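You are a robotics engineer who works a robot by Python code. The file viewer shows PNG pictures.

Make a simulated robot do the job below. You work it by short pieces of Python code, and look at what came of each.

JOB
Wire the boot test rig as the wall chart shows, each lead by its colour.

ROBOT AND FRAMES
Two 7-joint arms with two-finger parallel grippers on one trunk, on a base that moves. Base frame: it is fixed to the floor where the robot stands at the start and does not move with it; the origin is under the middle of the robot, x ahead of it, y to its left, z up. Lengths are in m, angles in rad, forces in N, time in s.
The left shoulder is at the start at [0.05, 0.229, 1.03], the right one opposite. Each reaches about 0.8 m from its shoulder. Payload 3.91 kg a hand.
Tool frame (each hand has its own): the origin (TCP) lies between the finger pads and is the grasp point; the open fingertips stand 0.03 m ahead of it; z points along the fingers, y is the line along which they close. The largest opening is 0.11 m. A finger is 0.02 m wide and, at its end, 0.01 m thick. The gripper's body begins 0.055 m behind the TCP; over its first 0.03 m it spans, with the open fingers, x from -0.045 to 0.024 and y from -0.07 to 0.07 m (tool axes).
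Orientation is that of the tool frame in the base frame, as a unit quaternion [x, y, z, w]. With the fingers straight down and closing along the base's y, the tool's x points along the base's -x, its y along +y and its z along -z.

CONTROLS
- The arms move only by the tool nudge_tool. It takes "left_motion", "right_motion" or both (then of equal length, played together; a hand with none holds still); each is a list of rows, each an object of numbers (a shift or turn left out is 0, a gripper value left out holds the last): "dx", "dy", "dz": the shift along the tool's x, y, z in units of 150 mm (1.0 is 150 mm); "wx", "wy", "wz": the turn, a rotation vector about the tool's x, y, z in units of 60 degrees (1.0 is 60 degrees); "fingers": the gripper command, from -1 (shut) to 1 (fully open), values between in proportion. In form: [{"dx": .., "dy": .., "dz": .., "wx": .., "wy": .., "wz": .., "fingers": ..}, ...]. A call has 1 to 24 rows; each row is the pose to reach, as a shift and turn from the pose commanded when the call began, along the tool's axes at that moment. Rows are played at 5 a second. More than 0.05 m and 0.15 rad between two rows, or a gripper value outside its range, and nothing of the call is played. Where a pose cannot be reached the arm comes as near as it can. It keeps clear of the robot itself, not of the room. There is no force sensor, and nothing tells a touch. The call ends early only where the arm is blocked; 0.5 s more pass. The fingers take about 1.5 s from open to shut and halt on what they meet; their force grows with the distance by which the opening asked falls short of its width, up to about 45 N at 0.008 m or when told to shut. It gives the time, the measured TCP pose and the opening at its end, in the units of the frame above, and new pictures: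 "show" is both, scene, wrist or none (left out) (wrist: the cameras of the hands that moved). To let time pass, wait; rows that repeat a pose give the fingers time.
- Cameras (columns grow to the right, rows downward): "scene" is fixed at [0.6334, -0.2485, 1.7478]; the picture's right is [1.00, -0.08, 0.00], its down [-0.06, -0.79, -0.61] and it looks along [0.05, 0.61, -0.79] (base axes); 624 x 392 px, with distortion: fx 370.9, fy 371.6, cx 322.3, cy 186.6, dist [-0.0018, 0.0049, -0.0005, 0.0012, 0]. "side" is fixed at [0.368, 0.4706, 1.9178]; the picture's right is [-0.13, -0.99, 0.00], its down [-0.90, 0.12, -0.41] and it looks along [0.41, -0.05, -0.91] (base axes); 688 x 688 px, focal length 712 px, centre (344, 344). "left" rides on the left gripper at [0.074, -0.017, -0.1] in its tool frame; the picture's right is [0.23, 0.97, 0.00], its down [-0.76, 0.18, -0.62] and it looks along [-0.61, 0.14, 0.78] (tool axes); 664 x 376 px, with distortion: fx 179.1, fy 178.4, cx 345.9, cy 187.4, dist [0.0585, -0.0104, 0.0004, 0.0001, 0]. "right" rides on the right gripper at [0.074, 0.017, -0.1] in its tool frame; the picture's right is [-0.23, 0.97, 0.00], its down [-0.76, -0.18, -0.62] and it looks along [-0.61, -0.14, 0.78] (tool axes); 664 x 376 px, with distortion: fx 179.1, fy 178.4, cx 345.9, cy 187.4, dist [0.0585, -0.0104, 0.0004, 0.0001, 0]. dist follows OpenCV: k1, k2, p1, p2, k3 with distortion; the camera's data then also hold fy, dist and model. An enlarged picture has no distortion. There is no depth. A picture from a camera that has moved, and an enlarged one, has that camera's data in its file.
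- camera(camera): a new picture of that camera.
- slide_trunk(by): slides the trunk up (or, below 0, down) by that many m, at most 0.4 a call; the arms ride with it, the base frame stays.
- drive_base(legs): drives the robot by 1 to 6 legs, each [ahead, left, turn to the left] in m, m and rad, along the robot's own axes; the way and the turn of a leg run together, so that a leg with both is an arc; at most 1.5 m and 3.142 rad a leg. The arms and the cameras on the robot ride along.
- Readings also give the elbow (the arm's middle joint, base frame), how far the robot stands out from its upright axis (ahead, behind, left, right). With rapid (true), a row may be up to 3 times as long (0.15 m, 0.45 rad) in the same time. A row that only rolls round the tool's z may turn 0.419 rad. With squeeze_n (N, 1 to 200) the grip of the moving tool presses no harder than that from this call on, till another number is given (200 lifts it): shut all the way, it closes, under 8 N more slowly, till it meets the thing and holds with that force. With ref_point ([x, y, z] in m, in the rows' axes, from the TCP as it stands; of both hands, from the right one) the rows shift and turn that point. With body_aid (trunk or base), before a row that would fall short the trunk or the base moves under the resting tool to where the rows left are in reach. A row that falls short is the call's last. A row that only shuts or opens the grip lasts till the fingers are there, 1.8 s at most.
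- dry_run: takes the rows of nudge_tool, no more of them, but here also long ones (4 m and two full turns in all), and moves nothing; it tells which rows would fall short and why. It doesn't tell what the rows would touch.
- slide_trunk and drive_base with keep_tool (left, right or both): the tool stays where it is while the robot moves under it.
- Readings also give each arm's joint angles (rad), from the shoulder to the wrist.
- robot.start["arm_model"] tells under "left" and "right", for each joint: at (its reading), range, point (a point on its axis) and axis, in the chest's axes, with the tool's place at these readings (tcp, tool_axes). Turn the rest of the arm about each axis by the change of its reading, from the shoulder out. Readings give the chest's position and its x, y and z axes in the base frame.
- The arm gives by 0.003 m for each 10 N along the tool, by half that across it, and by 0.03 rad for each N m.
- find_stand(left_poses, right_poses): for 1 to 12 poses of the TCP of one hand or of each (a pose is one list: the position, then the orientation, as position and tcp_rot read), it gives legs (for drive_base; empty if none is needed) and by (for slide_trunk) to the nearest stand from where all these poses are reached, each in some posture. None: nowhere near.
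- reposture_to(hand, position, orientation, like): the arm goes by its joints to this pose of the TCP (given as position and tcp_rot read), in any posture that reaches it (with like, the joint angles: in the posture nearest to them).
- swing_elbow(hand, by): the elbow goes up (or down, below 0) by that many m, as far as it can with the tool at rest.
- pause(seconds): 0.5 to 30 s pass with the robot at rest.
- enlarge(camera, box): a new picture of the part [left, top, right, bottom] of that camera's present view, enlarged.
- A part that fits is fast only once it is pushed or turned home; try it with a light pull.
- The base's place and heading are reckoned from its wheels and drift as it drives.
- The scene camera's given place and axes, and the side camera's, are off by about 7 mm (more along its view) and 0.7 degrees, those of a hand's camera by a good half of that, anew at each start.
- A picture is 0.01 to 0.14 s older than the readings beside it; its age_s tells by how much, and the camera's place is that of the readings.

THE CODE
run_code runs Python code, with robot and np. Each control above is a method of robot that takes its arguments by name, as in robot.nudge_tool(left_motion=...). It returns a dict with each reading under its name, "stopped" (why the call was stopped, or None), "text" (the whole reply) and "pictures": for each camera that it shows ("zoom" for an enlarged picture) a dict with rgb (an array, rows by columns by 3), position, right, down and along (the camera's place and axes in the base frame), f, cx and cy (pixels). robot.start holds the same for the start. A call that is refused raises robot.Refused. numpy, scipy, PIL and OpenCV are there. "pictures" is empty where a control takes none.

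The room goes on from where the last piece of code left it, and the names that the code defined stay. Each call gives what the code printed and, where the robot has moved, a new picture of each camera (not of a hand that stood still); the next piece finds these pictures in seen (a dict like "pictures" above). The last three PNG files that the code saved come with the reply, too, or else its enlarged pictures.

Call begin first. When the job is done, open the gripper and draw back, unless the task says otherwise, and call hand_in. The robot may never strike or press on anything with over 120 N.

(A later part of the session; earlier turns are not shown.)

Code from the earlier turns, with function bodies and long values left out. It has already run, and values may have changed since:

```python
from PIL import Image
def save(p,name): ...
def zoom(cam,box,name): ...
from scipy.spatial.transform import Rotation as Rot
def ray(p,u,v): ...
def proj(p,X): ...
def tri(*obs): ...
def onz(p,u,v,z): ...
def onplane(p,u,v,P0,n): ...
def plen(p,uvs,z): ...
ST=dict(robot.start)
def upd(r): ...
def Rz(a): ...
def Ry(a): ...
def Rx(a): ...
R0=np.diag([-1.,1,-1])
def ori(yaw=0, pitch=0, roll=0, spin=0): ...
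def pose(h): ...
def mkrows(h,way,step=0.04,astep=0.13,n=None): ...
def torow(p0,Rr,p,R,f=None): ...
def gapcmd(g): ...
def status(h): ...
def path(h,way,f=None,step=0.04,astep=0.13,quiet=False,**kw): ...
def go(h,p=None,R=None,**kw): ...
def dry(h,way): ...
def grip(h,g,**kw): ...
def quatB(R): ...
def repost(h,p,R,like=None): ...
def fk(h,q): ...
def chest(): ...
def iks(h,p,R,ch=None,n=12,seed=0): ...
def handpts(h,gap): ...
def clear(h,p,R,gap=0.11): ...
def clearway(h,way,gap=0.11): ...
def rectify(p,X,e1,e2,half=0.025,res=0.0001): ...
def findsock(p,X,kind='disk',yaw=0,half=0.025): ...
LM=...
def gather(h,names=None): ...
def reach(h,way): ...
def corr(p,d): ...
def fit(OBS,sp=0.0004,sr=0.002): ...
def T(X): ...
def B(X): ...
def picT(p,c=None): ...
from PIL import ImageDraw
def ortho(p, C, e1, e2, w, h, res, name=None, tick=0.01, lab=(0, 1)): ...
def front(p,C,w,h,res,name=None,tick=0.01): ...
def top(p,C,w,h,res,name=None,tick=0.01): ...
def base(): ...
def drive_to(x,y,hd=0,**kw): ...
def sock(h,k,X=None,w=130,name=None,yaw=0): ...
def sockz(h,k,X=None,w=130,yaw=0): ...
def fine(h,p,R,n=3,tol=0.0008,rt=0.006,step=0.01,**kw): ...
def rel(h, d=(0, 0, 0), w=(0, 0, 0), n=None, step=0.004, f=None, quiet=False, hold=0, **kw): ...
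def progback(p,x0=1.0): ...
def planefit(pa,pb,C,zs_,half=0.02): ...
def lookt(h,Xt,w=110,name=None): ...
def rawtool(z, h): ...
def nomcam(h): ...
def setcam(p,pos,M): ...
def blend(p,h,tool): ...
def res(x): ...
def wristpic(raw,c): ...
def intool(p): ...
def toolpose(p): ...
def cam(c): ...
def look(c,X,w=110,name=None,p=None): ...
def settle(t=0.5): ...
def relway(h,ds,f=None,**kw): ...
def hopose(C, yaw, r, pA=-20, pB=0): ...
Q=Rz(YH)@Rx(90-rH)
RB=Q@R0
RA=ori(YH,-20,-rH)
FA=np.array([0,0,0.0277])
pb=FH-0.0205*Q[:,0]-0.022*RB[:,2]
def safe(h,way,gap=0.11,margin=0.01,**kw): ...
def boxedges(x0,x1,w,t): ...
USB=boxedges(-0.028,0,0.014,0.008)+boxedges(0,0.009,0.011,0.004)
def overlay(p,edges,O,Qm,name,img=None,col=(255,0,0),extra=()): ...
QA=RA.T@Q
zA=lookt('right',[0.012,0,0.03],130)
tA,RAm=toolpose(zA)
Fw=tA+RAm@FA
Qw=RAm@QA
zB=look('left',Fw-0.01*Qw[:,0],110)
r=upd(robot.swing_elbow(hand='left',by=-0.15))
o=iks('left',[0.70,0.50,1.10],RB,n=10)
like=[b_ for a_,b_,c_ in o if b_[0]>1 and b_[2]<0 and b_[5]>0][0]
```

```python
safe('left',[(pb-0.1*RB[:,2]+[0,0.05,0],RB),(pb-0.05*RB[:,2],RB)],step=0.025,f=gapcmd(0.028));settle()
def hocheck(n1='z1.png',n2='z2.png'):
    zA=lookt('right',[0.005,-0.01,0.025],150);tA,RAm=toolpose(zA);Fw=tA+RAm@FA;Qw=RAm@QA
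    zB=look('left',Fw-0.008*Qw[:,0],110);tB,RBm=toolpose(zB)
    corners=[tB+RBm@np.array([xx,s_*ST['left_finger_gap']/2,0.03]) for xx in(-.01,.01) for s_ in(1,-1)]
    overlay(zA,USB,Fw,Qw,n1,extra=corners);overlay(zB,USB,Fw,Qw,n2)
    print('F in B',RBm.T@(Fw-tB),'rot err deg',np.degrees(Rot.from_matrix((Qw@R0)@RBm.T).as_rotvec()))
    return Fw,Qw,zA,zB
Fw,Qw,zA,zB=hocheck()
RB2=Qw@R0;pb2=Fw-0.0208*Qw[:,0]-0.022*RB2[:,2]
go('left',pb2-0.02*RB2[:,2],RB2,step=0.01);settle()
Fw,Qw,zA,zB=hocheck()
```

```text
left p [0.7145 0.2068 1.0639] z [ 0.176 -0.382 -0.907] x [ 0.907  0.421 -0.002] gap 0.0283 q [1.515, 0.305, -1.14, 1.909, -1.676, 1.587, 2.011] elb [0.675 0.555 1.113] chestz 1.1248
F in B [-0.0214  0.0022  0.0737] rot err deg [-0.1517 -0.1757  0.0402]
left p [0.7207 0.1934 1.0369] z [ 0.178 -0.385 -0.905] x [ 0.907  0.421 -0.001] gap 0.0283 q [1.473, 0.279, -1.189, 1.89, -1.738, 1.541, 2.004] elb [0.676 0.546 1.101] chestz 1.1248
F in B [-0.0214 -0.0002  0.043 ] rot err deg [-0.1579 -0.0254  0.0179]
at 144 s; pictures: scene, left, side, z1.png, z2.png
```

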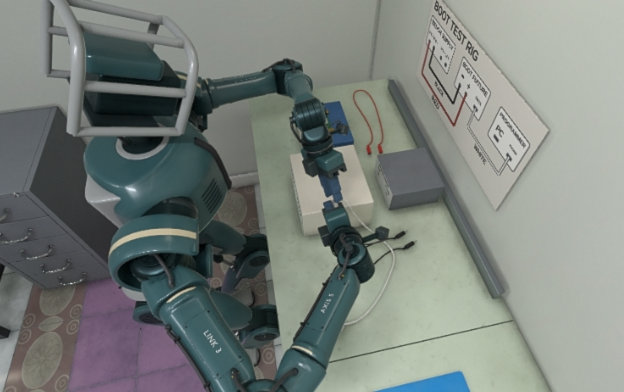

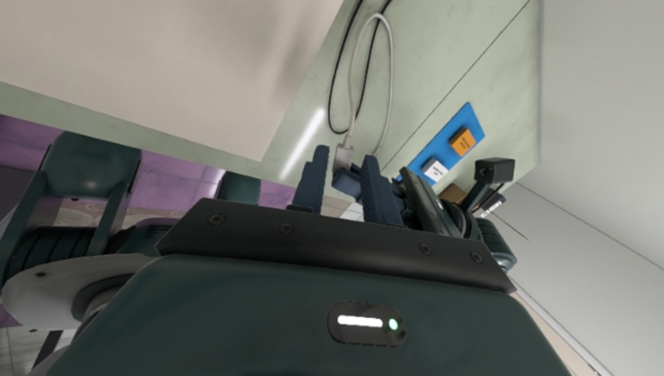

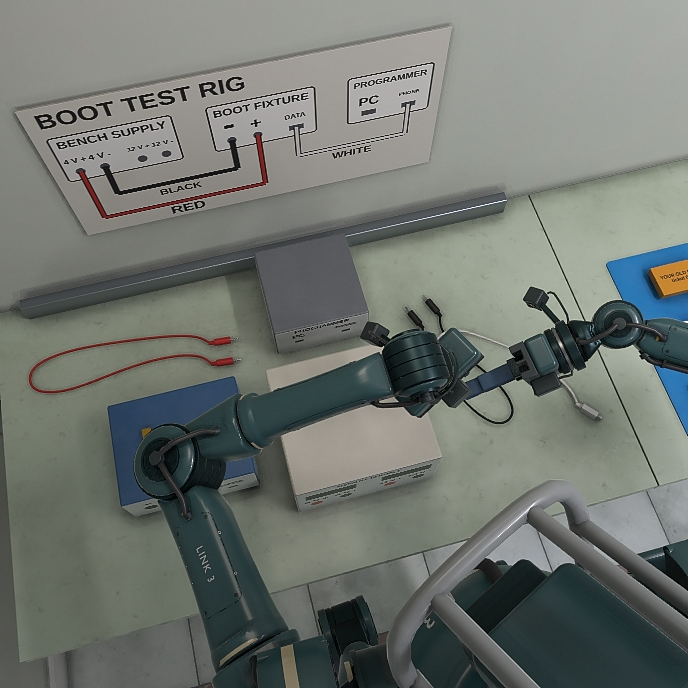

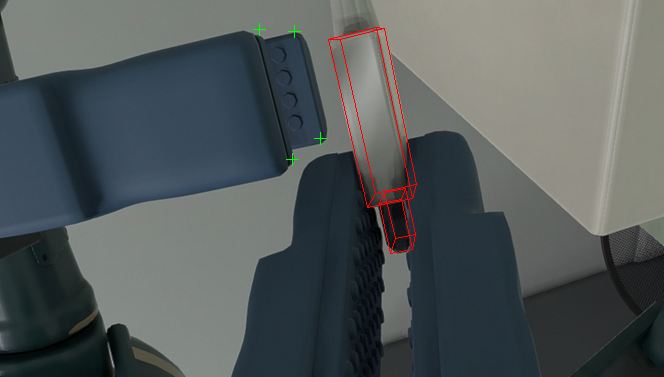

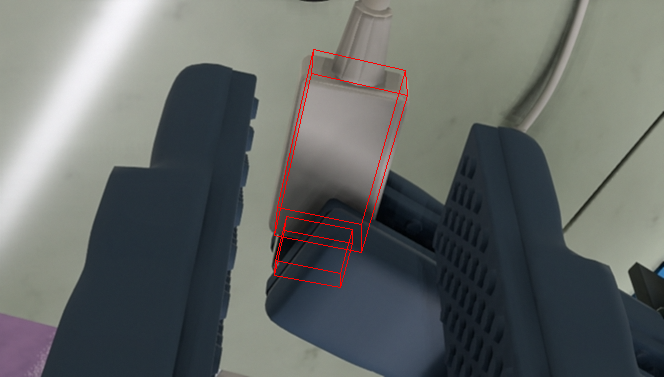

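```python
RBm=pose('left')[1]
rel('left',RBm@np.array([0,-0.0008,0.021]),step=0.003);settle()
Fw,Qw,zA,zB=hocheck('z1.png','z2.png')
grip('left',0.0,squeeze_n=30);settle();print(ST['left_finger_gap'],ST['right_finger_gap'])
Fw,Qw,zA,zB=hocheck('z3.png','z2.png')
```

```text
left moved [  4.0979  -6.574  -20.9   ] rot [0. 0. 0.] at [0.7247 0.187  1.0162] gap 0.0283 chestz 1.1248
F in B [-0.0226  0.0021  0.0215] rot err deg [-0.1244 -0.0699 -0.0362]
gap 0.0149
0.0149 0.0073
F in B [-0.0225  0.0003  0.0218] rot err deg [-0.181   0.0033  0.0179]
at 149 s; pictures: scene, left, side, z1.png, z3.png, z2.png
```

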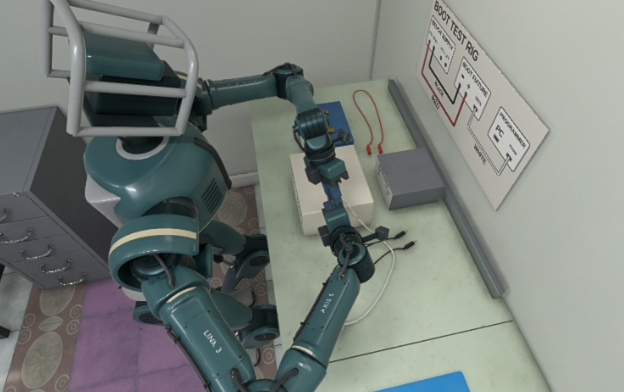

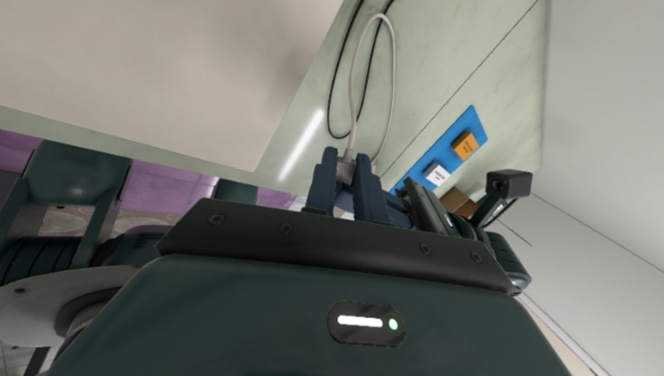

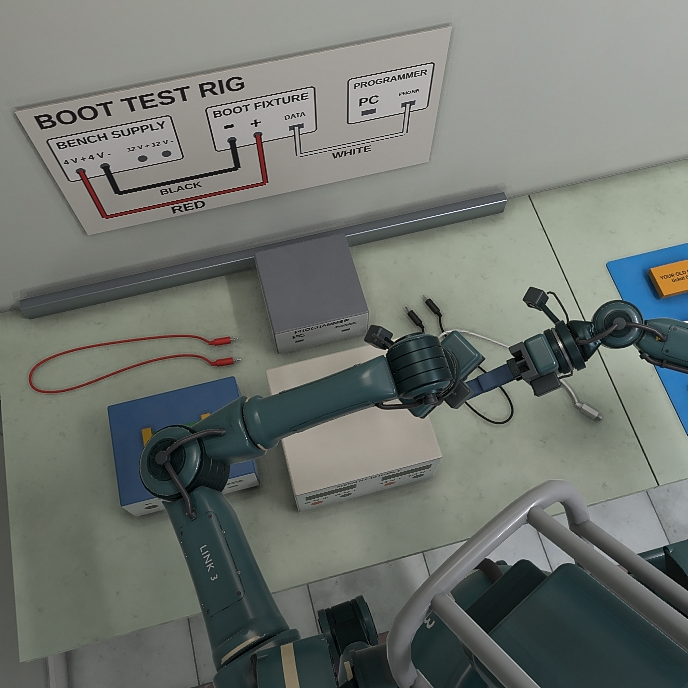

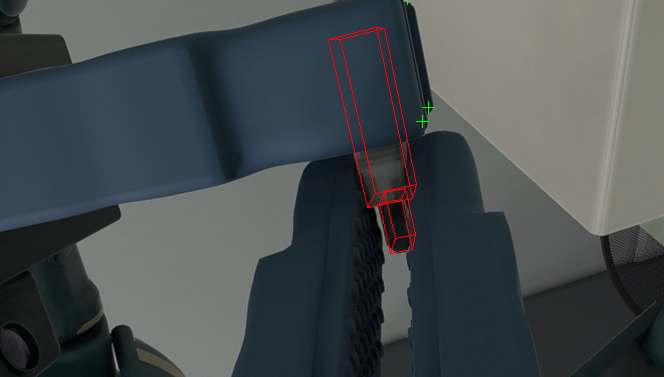

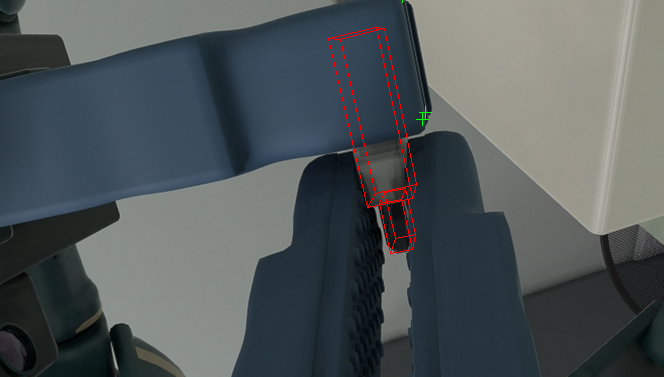

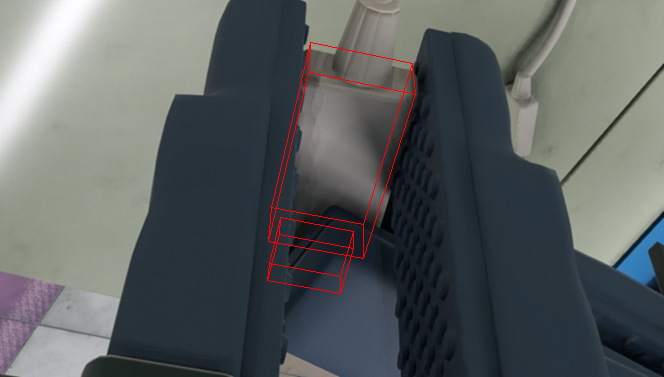

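```python
grip('left',0.0,squeeze_n=45)
grip('right',0.03);settle()
RAm=pose('right')[1]
rel('right',-0.03*RAm[:,2]+0.005*Qw[:,0],step=0.006)
rel('right',-0.03*RAm[:,2]+0.04*Qw[:,0],step=0.015,f=1);settle()
FB=np.array([-0.0225,0,0.0218]);QB=R0.copy()
USB=boxedges(-0.028,0,0.015,0.008)+boxedges(0,0.009,0.011,0.004)
def heldview(h,obs,F,Qt,edges,n1='z1.png',n2='z2.png',w=110):
    z1=lookt(h,F,110);t,R=toolpose(z1);overlay(z1,edges,t+R@F,R@Qt,n1)
    z2=None
    if obs:
        z2=look(obs,t+R@F,w);overlay(z2,edges,t+R@F,R@Qt,n2)
    return z1,z2
zB,zA=heldview('left','right',FB,QB,USB)
print(ST['left_finger_gap'])
```

```text
gap 0.0147
gap 0.0303
right moved [ -2.136  -29.2658  13.1   ] rot [0. 0. 0.] at [0.7077 0.1142 1.022 ] gap 0.0303 chestz 1.1248
right moved [-34.953  -44.6204  11.4   ] rot [0. 0. 0.] at [0.6728 0.0696 1.0334] gap 0.1097 chestz 1.1248
0.0147
at 154 s; pictures: scene, right, side, z1.png, z2.png
```

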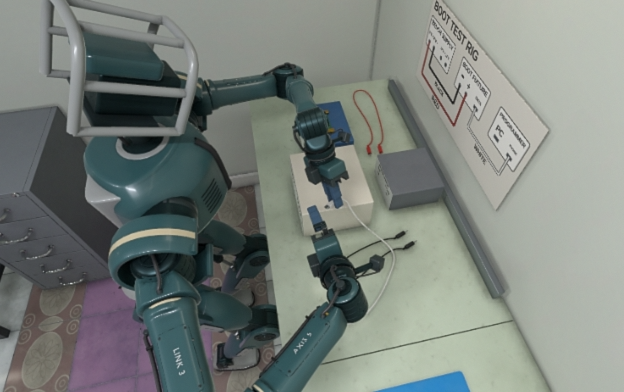

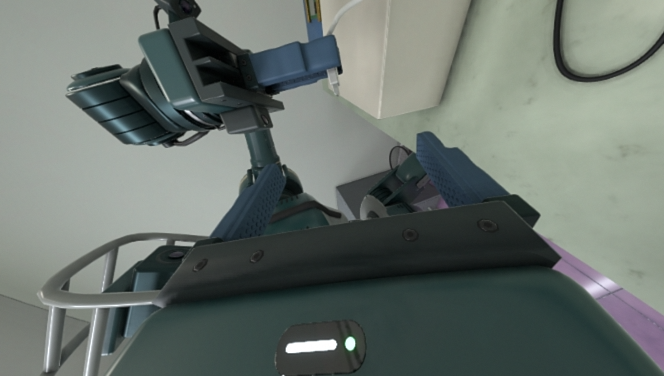

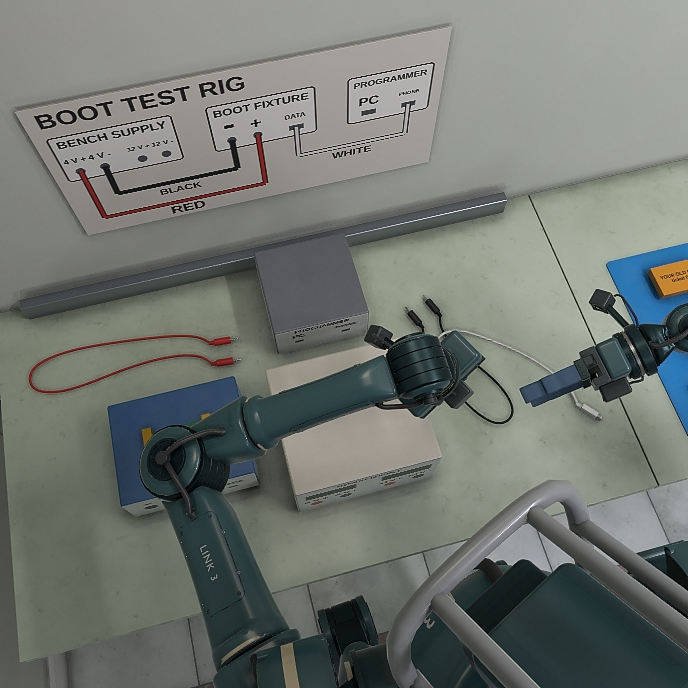

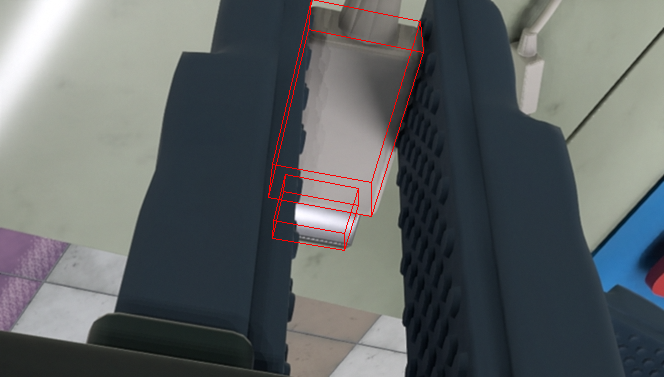

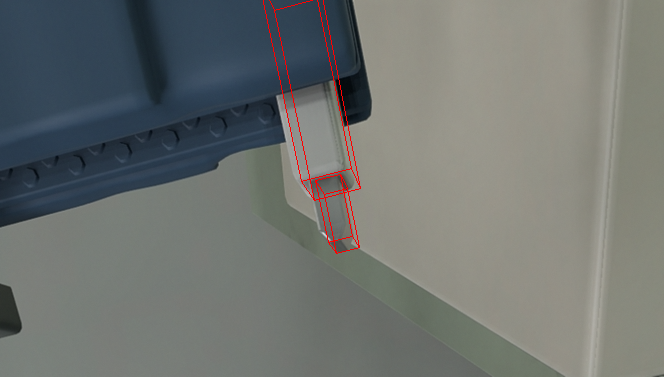

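```python
safe('right',[([0.64,-0.10,1.05],ori(-165,0,-50))])
wl=[([0.76,0.19,1.02],ori(160,0,0)),([0.80,0.19,1.01],ori(90,0,0)),([0.84,0.2,1.0],ori(30,0,0)),([0.86,0.2,0.99],ori(0,0,0))]
safe('left',wl,0.015,astep=0.11);settle()
print(reach('left',[([0.875,0.17,0.90],ori()),([0.878,0.285,0.862],ori()),([0.893,0.285,0.862],ori())]))
```

```text
right p [ 0.6397 -0.1003  1.0493] z [-0.198  0.744 -0.639] x [ 0.966  0.257 -0.001] gap 0.1097 q [1.679, 1.587, -1.524, 1.815, -0.649, 1.693, 0.096] elb [ 0.383 -0.289  1.124] chestz 1.1248
left p [0.8593 0.1999 0.9874] z [-0.004  0.    -1.   ] x [-1.    -0.003  0.004] gap 0.0148 q [1.623, -0.066, -1.454, 0.916, -1.595, 1.695, -2.149] elb [0.682 0.438 1.143] chestz 1.1237
True
at 165 s; pictures: scene, right, left, side
```

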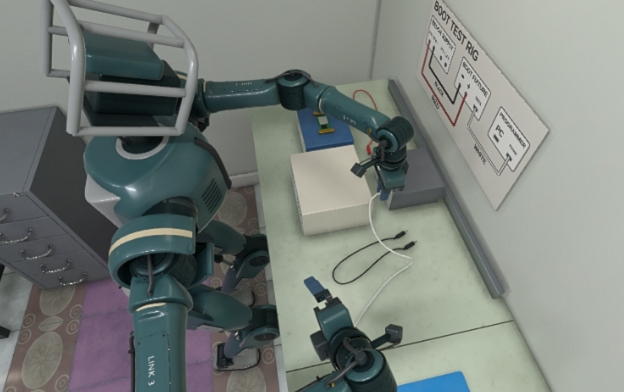

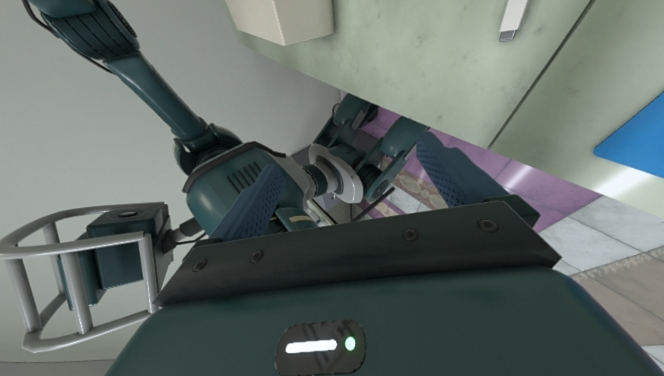

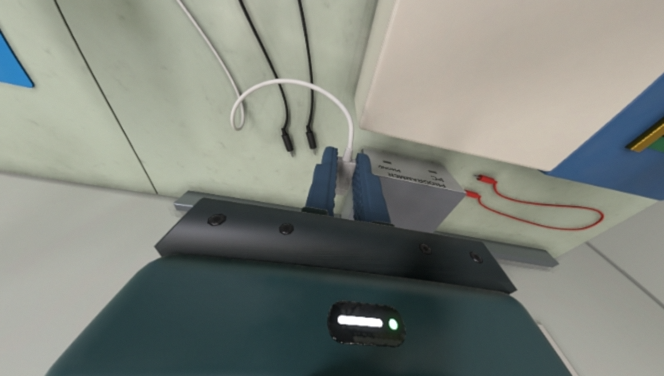

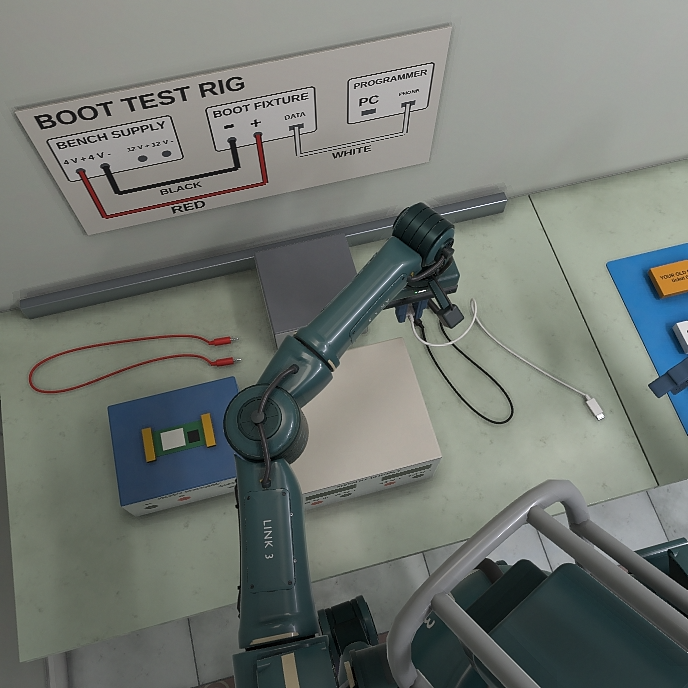

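```python
for k in('phone','pc'): print(k,sockz('left',k))
wl=[([0.876,0.185,0.94],ori()),([0.876,0.185,0.875],ori())]
print(clearway('left',wl+[([0.876,0.285,0.862],ori())],0.015))
path('left',wl,step=0.015);settle()
fine('left',np.array([0.8765,0.20,0.872]),ori(),n=1)
save(cam('left'),'z1.png')
go('left',[0.8765,0.245,0.868],ori(),step=0.008);settle()
zB,_=heldview('left',None,FB,QB,USB,'z2.png')
```

```text
phone [0.9139 0.2821 0.8401]
pc [0.914  0.3619 0.8401]
(np.float64(0.006), 'sup')
left p [0.8754 0.1848 0.8786] z [ 0.006 -0.    -1.   ] x [-1.     0.003 -0.006] gap 0.0148 q [1.452, -0.171, -1.552, 0.716, -1.679, 1.506, -2.251] elb [0.672 0.405 1.086] chestz 1.1237
left p [0.8772 0.2006 0.8711] z [-0.004  0.    -1.   ] x [-1.     0.001  0.004] gap 0.0148 q [1.442, -0.126, -1.555, 0.756, -1.679, 1.503, -2.253] elb [0.676 0.422 1.084] chestz 1.1237
left p [0.8766 0.2446 0.8683] z [-0.004  0.    -1.   ] x [-1.     0.001  0.004] gap 0.0148 q [1.436, 0.035, -1.56, 0.941, -1.679, 1.499, -2.229] elb [0.679 0.47  1.082] chestz 1.1237
at 171 s; pictures: scene, left, side, z1.png, z2.png
```

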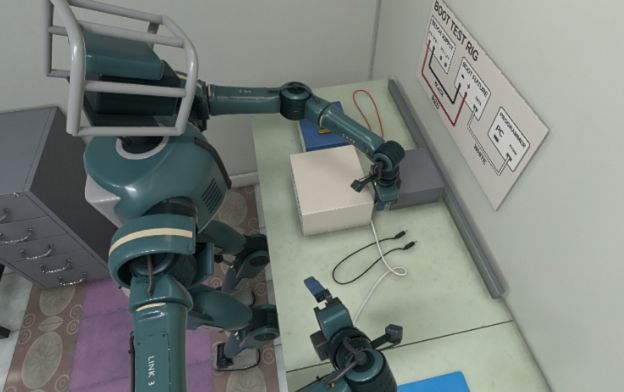

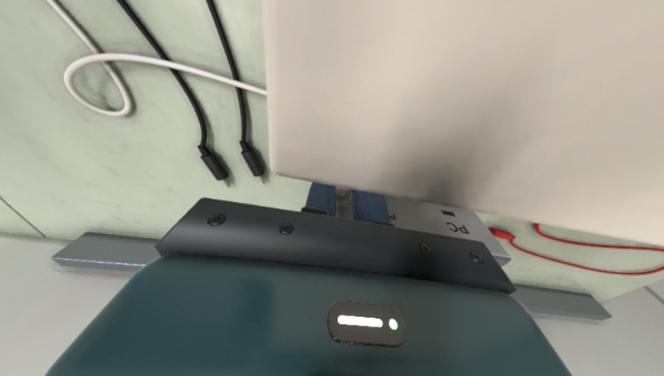

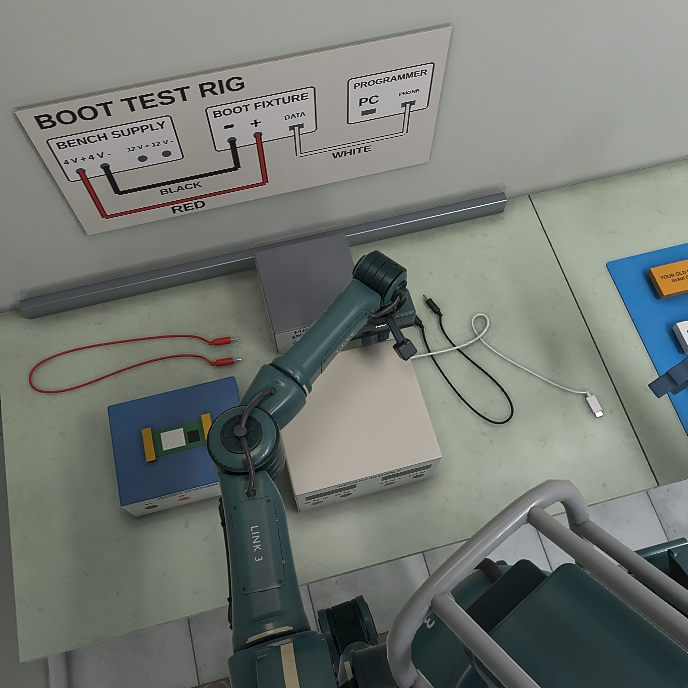

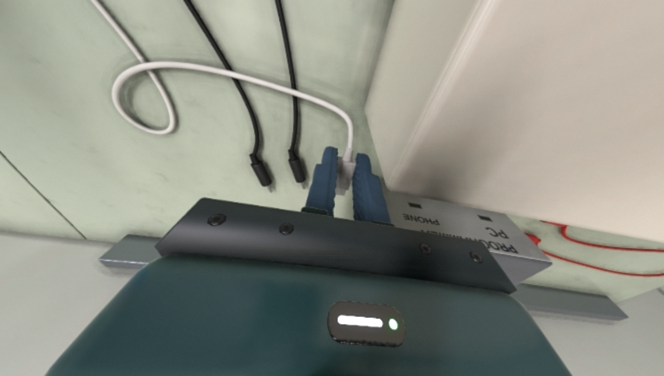

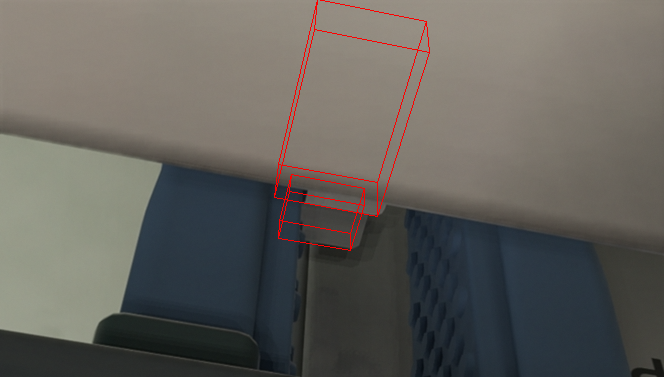

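```python
LM['phone']=np.array([0.9139,0.2821,0.8401]);LM['pc']=np.array([0.914,0.3619,0.8401])
go('left',[0.878,0.282,0.8612],ori(),step=0.006);settle()
Ro=ori(180,0,-50)
safe('right',[([0.78,0.02,1.0],Ro),([0.81,0.10,0.905],Ro)],0.0,f=-1);settle()
def slotedges(S,w=0.012,hh=0.0045,yaw=0):
    c=[np.array(S)+Rz(yaw)@np.array([0,a*w/2,b*hh/2]) for a,b in((1,1),(1,-1),(-1,-1),(-1,1))];return [(c[i],c[i-1]) for i in range(4)]
def insview(h,obs,F,Qt,edges,S,n1='z1.png',n2='z2.png',draw=True,up=1):
    z1=lookt(h,F+Qt[:,0]*0.006,110);t,R=toolpose(z1);Fw=t+R@F;Qw=R@Qt
    z2=look(obs,Fw+Qw[:,0]*0.006,110) if obs else None
    for z,n in((z1,n1),(z2,n2)):
        if z is None:continue
        u,v=proj(z,Fw+Qw[:,0]*0.006);l,tp=int(u-110),int(v-80)
        I=Image.fromarray(z['rgb']).crop((l,tp,l+220,tp+160)).resize((880,640),Image.BICUBIC)
        A=np.array(I).astype(float);lo,hi=np.percentile(A,[0.5,99.5]);I=Image.fromarray(np.clip((A-lo)/(hi-lo)*255,0,255).astype(np.uint8))
        q=dict(z);q['f']=z['f']*4;q['cx']=(z['cx']-l)*4;q['cy']=(z['cy']-tp)*4;q['rgb']=np.array(I)
        if draw:
            I=overlay(q,edges,Fw,Qw,None);q2=dict(q);q2['rgb']=np.array(I);I=overlay(q2,slotedges(S) if edges is USB else [],np.zeros(3),np.eye(3),None,col=(0,255,255),extra=[S])
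        I.save(n);z['big']=q
    print('front',Fw,'axis',Qw[:,0],'socket-front',(S-Fw)*1000)
    return z1,z2
zB,zA=insview('left','right',FB,QB,USB,LM['phone'])
```

```text
left p [0.8788 0.2811 0.8618] z [ 0.002 -0.002 -1.   ] x [-1.     0.001 -0.002] gap 0.0148 q [1.426, 0.152, -1.567, 1.052, -1.688, 1.482, -2.232] elb [0.677 0.507 1.078] chestz 1.1237
right p [0.8098 0.0993 0.9042] z [ 0.005  0.765 -0.644] x [ 1.    -0.002  0.005] gap 0.0144 q [1.374, 0.929, -1.604, 1.597, -0.867, 0.934, 0.319] elb [ 0.566 -0.217  1.085] chestz 1.1237
front [0.9017 0.2811 0.8404] axis [ 1.     -0.0032  0.004 ] socket-front [12.2333  1.0461 -0.3306]
at 177 s; pictures: scene, right, left, side, z1.png, z2.png
```

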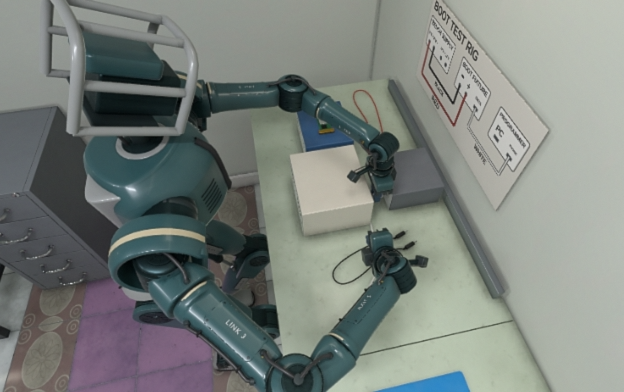

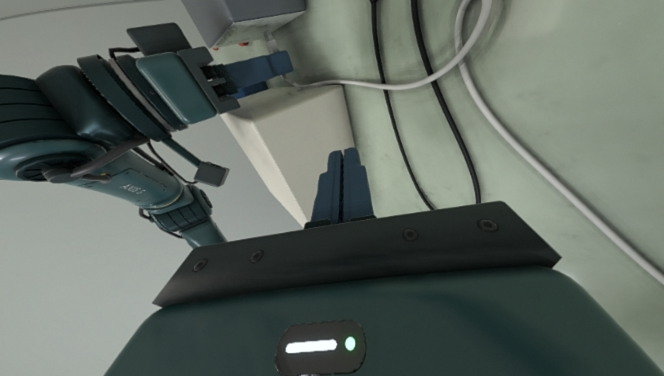

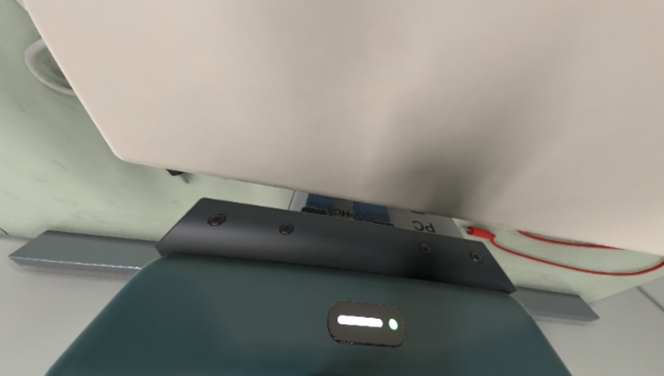

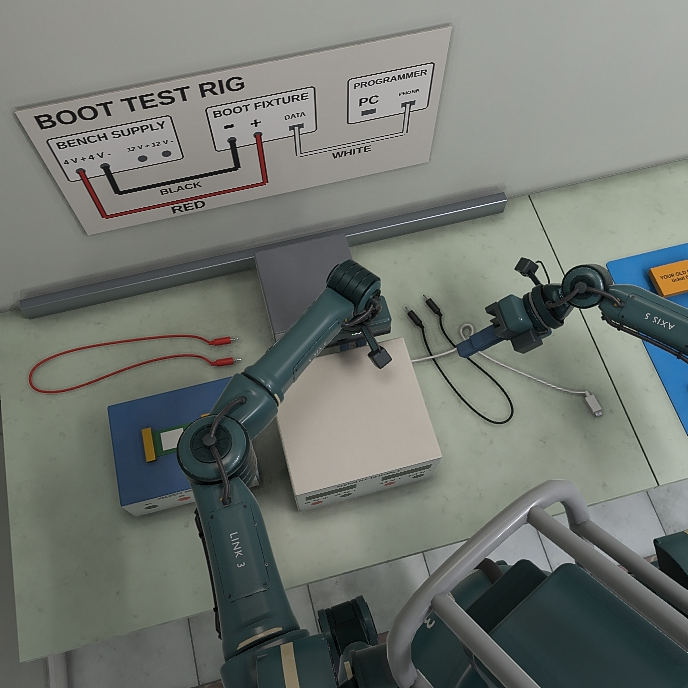

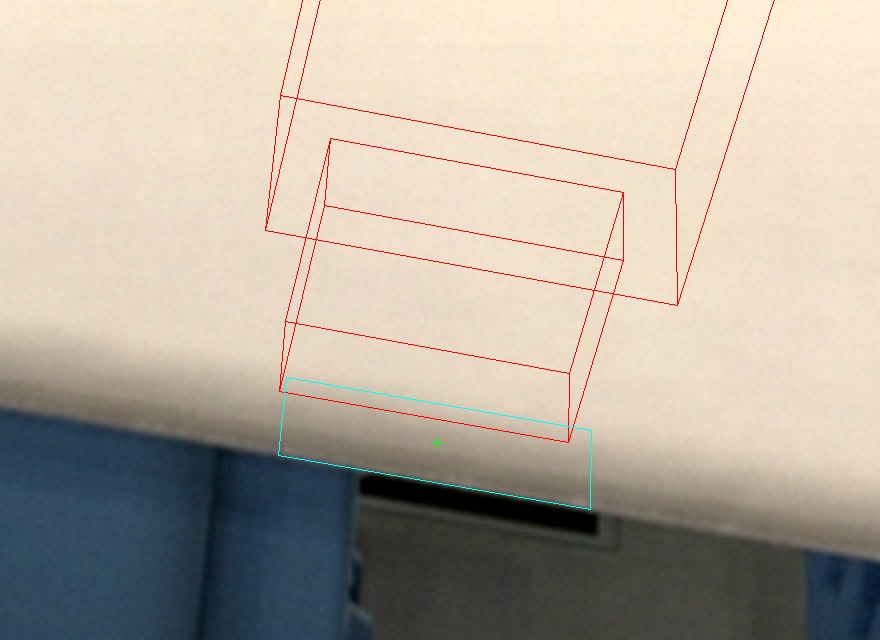

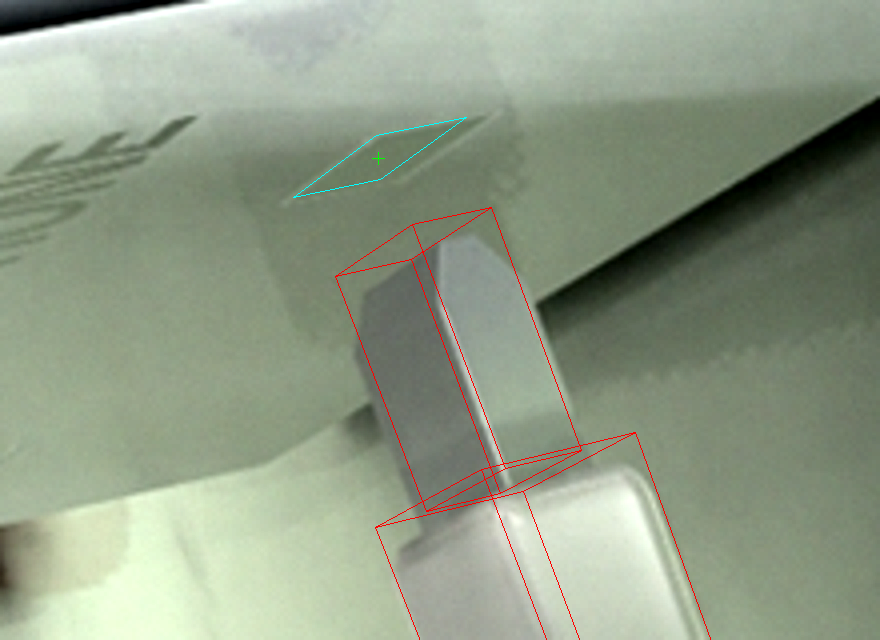

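```python
rel('left',[0.002,0.0011,-0.0009],n=3,hold=1);settle()
zB,zA=insview('left','right',FB,QB,USB,LM['phone'])
```

```text
left moved [ 1.2054  0.7529 -2.    ] rot [0. 0. 0.] at [0.8801 0.2818 0.8598] gap 0.0148 chestz 1.1237
front [0.9036 0.2821 0.8392] axis [ 0.9999 -0.003   0.0043] socket-front [10.2566  0.0091  0.9458]
at 179 s; pictures: scene, side, z1.png, z2.png
```

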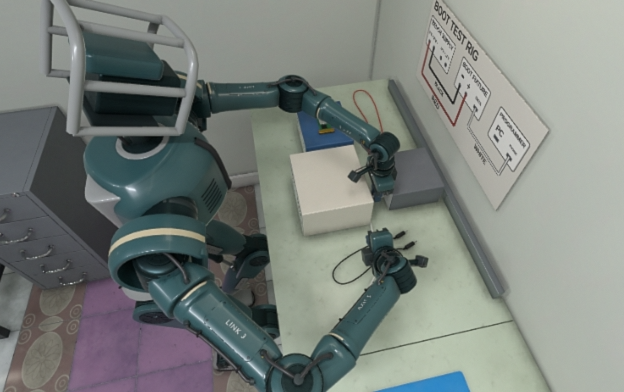

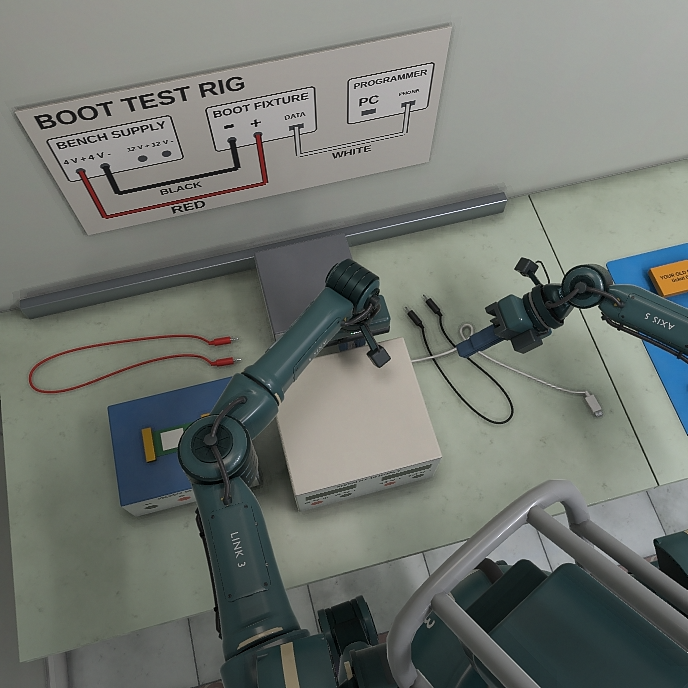

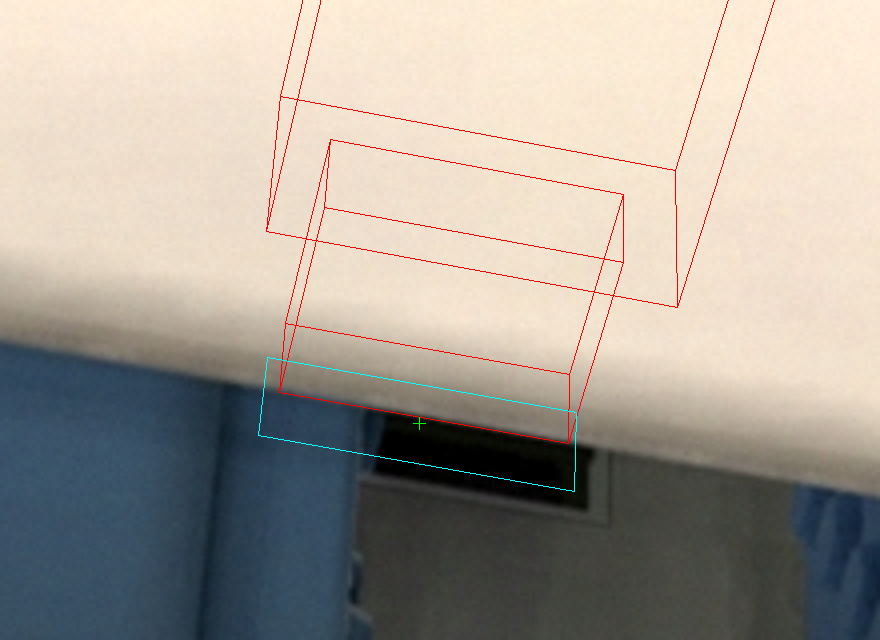

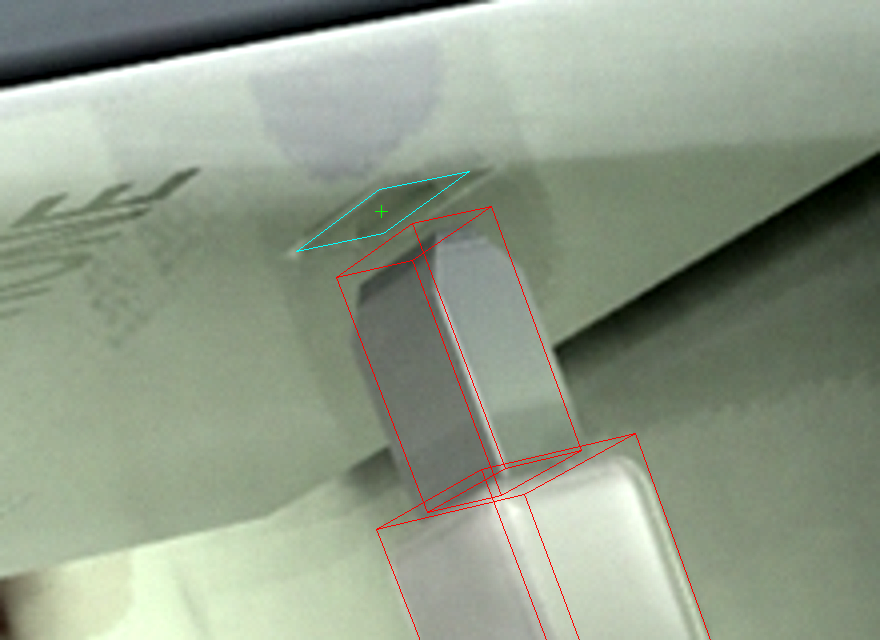

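```python
rel('left',[0.006,0.0003,0],n=6,hold=1);settle()
zB,zA=insview('left','right',FB,QB,USB,LM['phone'],draw=False)
```

```text
left moved [5.646 0.789 2.1  ] rot [ 0.01  0.23 -0.23] at [0.8857 0.2827 0.8619] gap 0.0148 chestz 1.1237
front [0.908  0.2826 0.8397] axis [ 1.     -0.0048 -0.0009] socket-front [ 5.9377 -0.5475  0.4224]
at 181 s; pictures: scene, left, side, z1.png, z2.png
```

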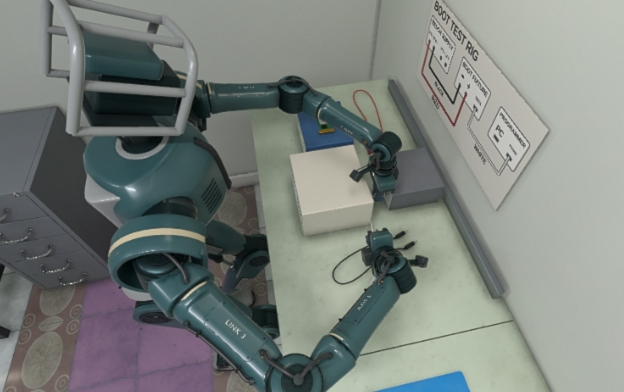

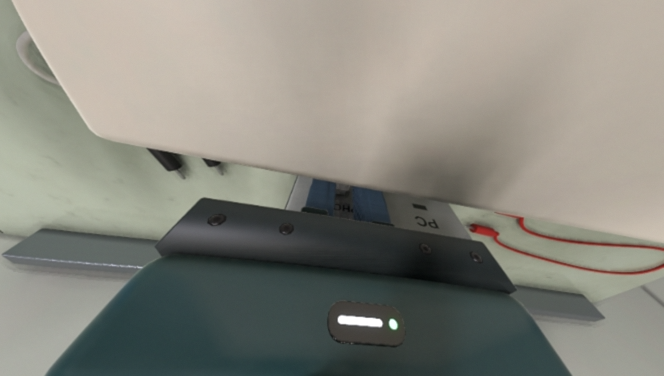

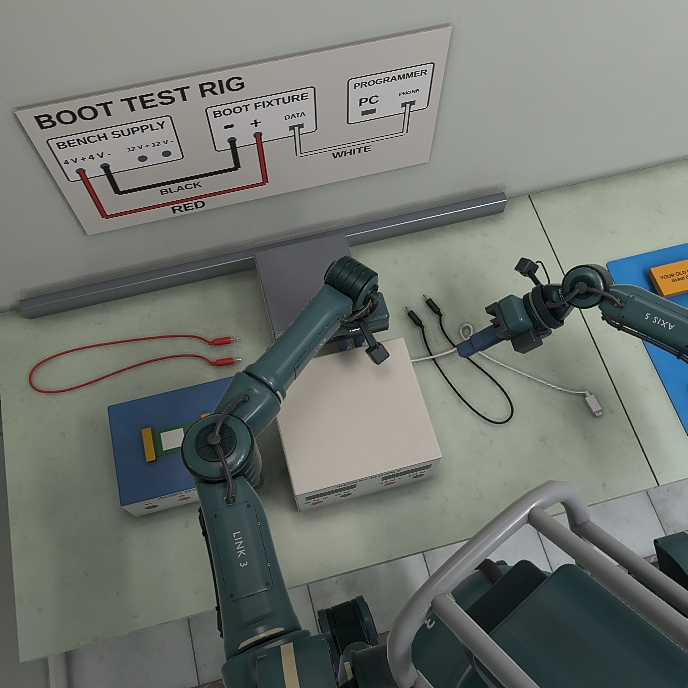

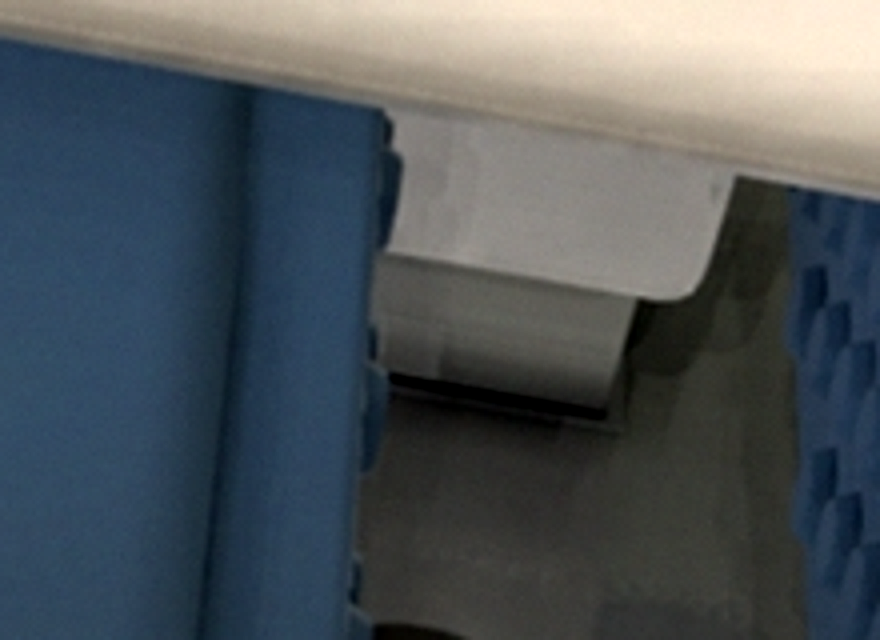

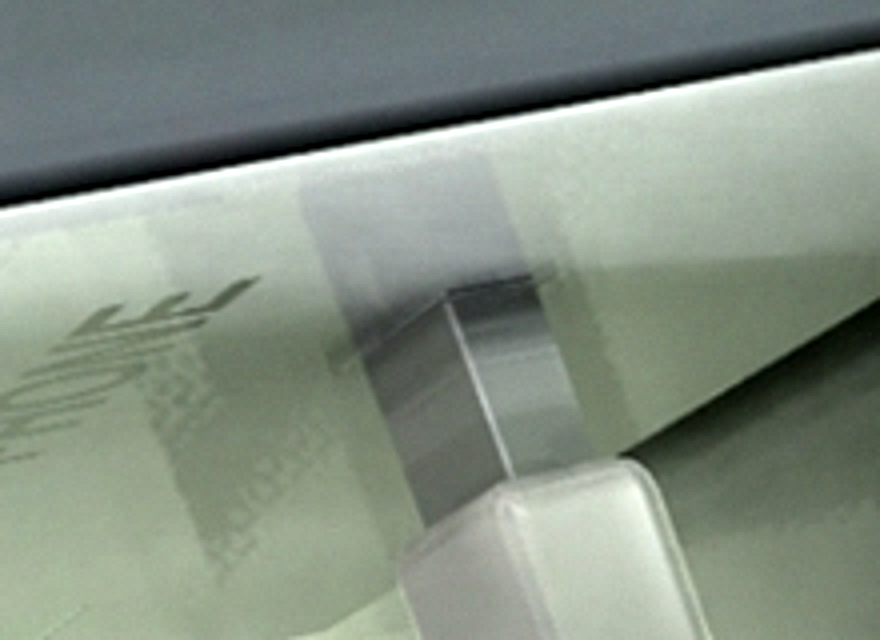

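```python
ref=look('right',LM['phone'],110)
rel('left',[0.007,0,0],n=7,hold=1);settle()
zB,zA=insview('left','right',FB,QB,USB,LM['phone'],draw=False)
z=look('right',LM['phone'],110)
Image.fromarray(np.vstack([ref['rgb'],z['rgb']])).save('z1.png')
```

```text
left moved [ 4.3262 -0.8567 -1.2   ] rot [0.13 0.22 0.23] at [0.89   0.2818 0.8607] gap 0.0148 chestz 1.1235
front [0.9125 0.2821 0.8394] axis [ 1.     -0.0035 -0.0023] socket-front [ 1.3542 -0.0024  0.6823]
at 183 s; pictures: scene, left, side, z2.png, z1.png
```

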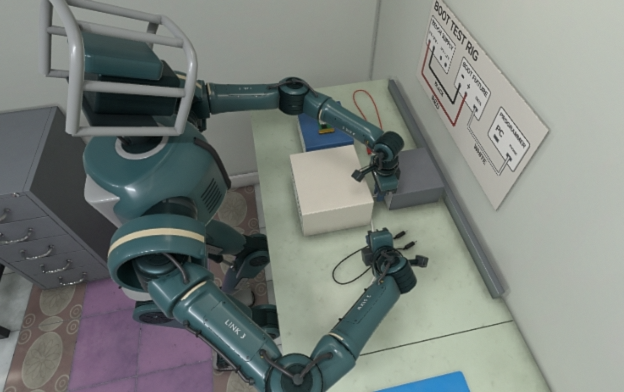

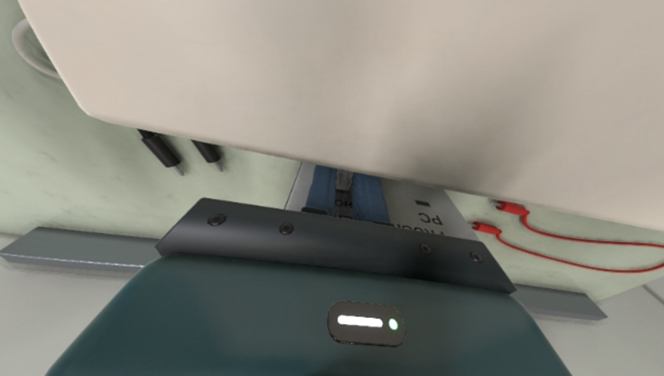

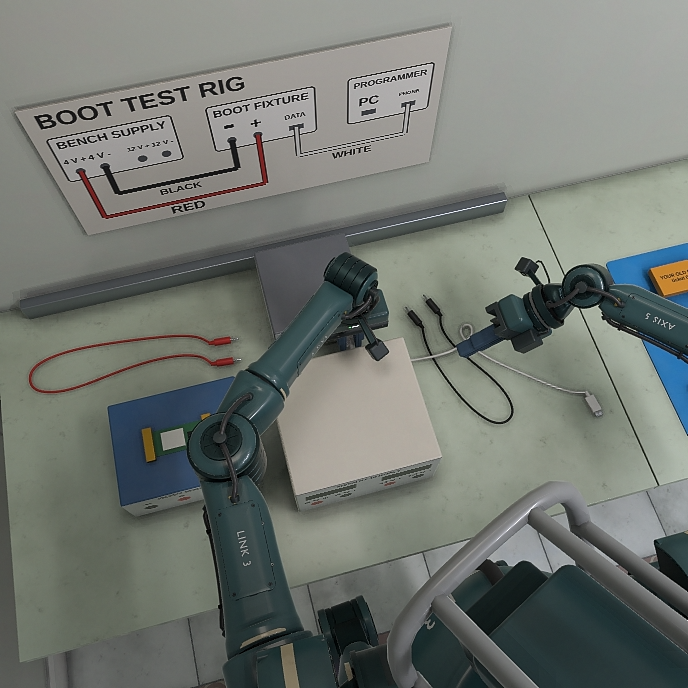

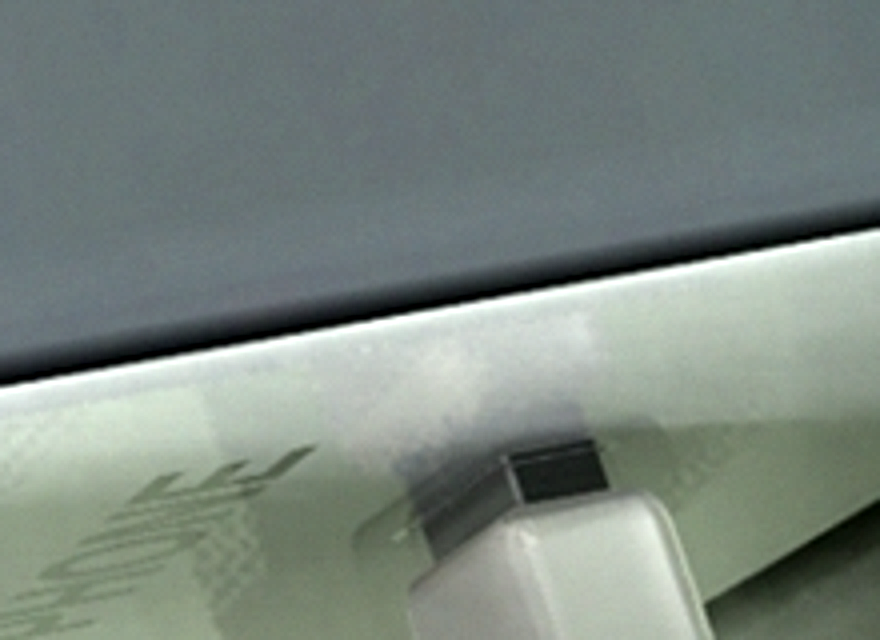

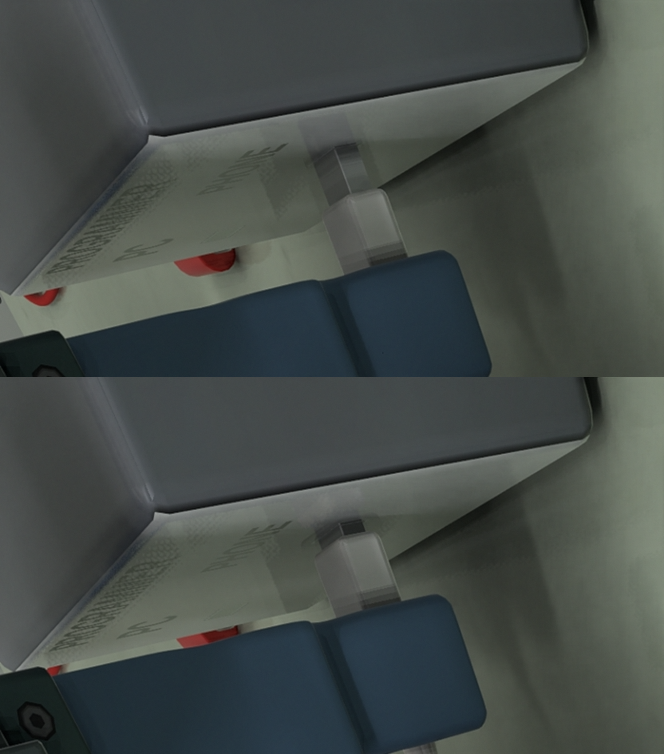

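```python
def sideview(obs,S,name=None,half=(0.03,0.02)):
    # view rectified on the vertical plane through the socket axis, plug comes from the left
    z=look(obs,S-[0.005,0,0],110)
    return ortho(z,S-[0.008,0,0],[1,0,0],[0,0,-1],0.045,0.03,0.00007,name,0.005)
def stack(ims,name,horiz=False):
    A=[np.array(i) for i in ims];A=[np.clip((a.astype(float)-np.percentile(a,0.5))/(np.percentile(a,97)-np.percentile(a,0.5))*230,0,255).astype(np.uint8) for a in A]
    Image.fromarray(np.hstack(A) if horiz else np.vstack(A)).save(name)
Sv=LM['phone']-[0,0.006,0]
i0=sideview('right',Sv)
rel('left',[0.003,0,0],n=4,hold=1);settle()
i1=sideview('right',Sv)
stack([i0,i1],'z1.png')
```

```text
left moved [2.6322 0.8726 0.1   ] rot [-0.11  0.12 -0.11] at [0.8927 0.2827 0.8608] gap 0.0148 chestz 1.1235
at 185 s; pictures: scene, side, z1.png
```

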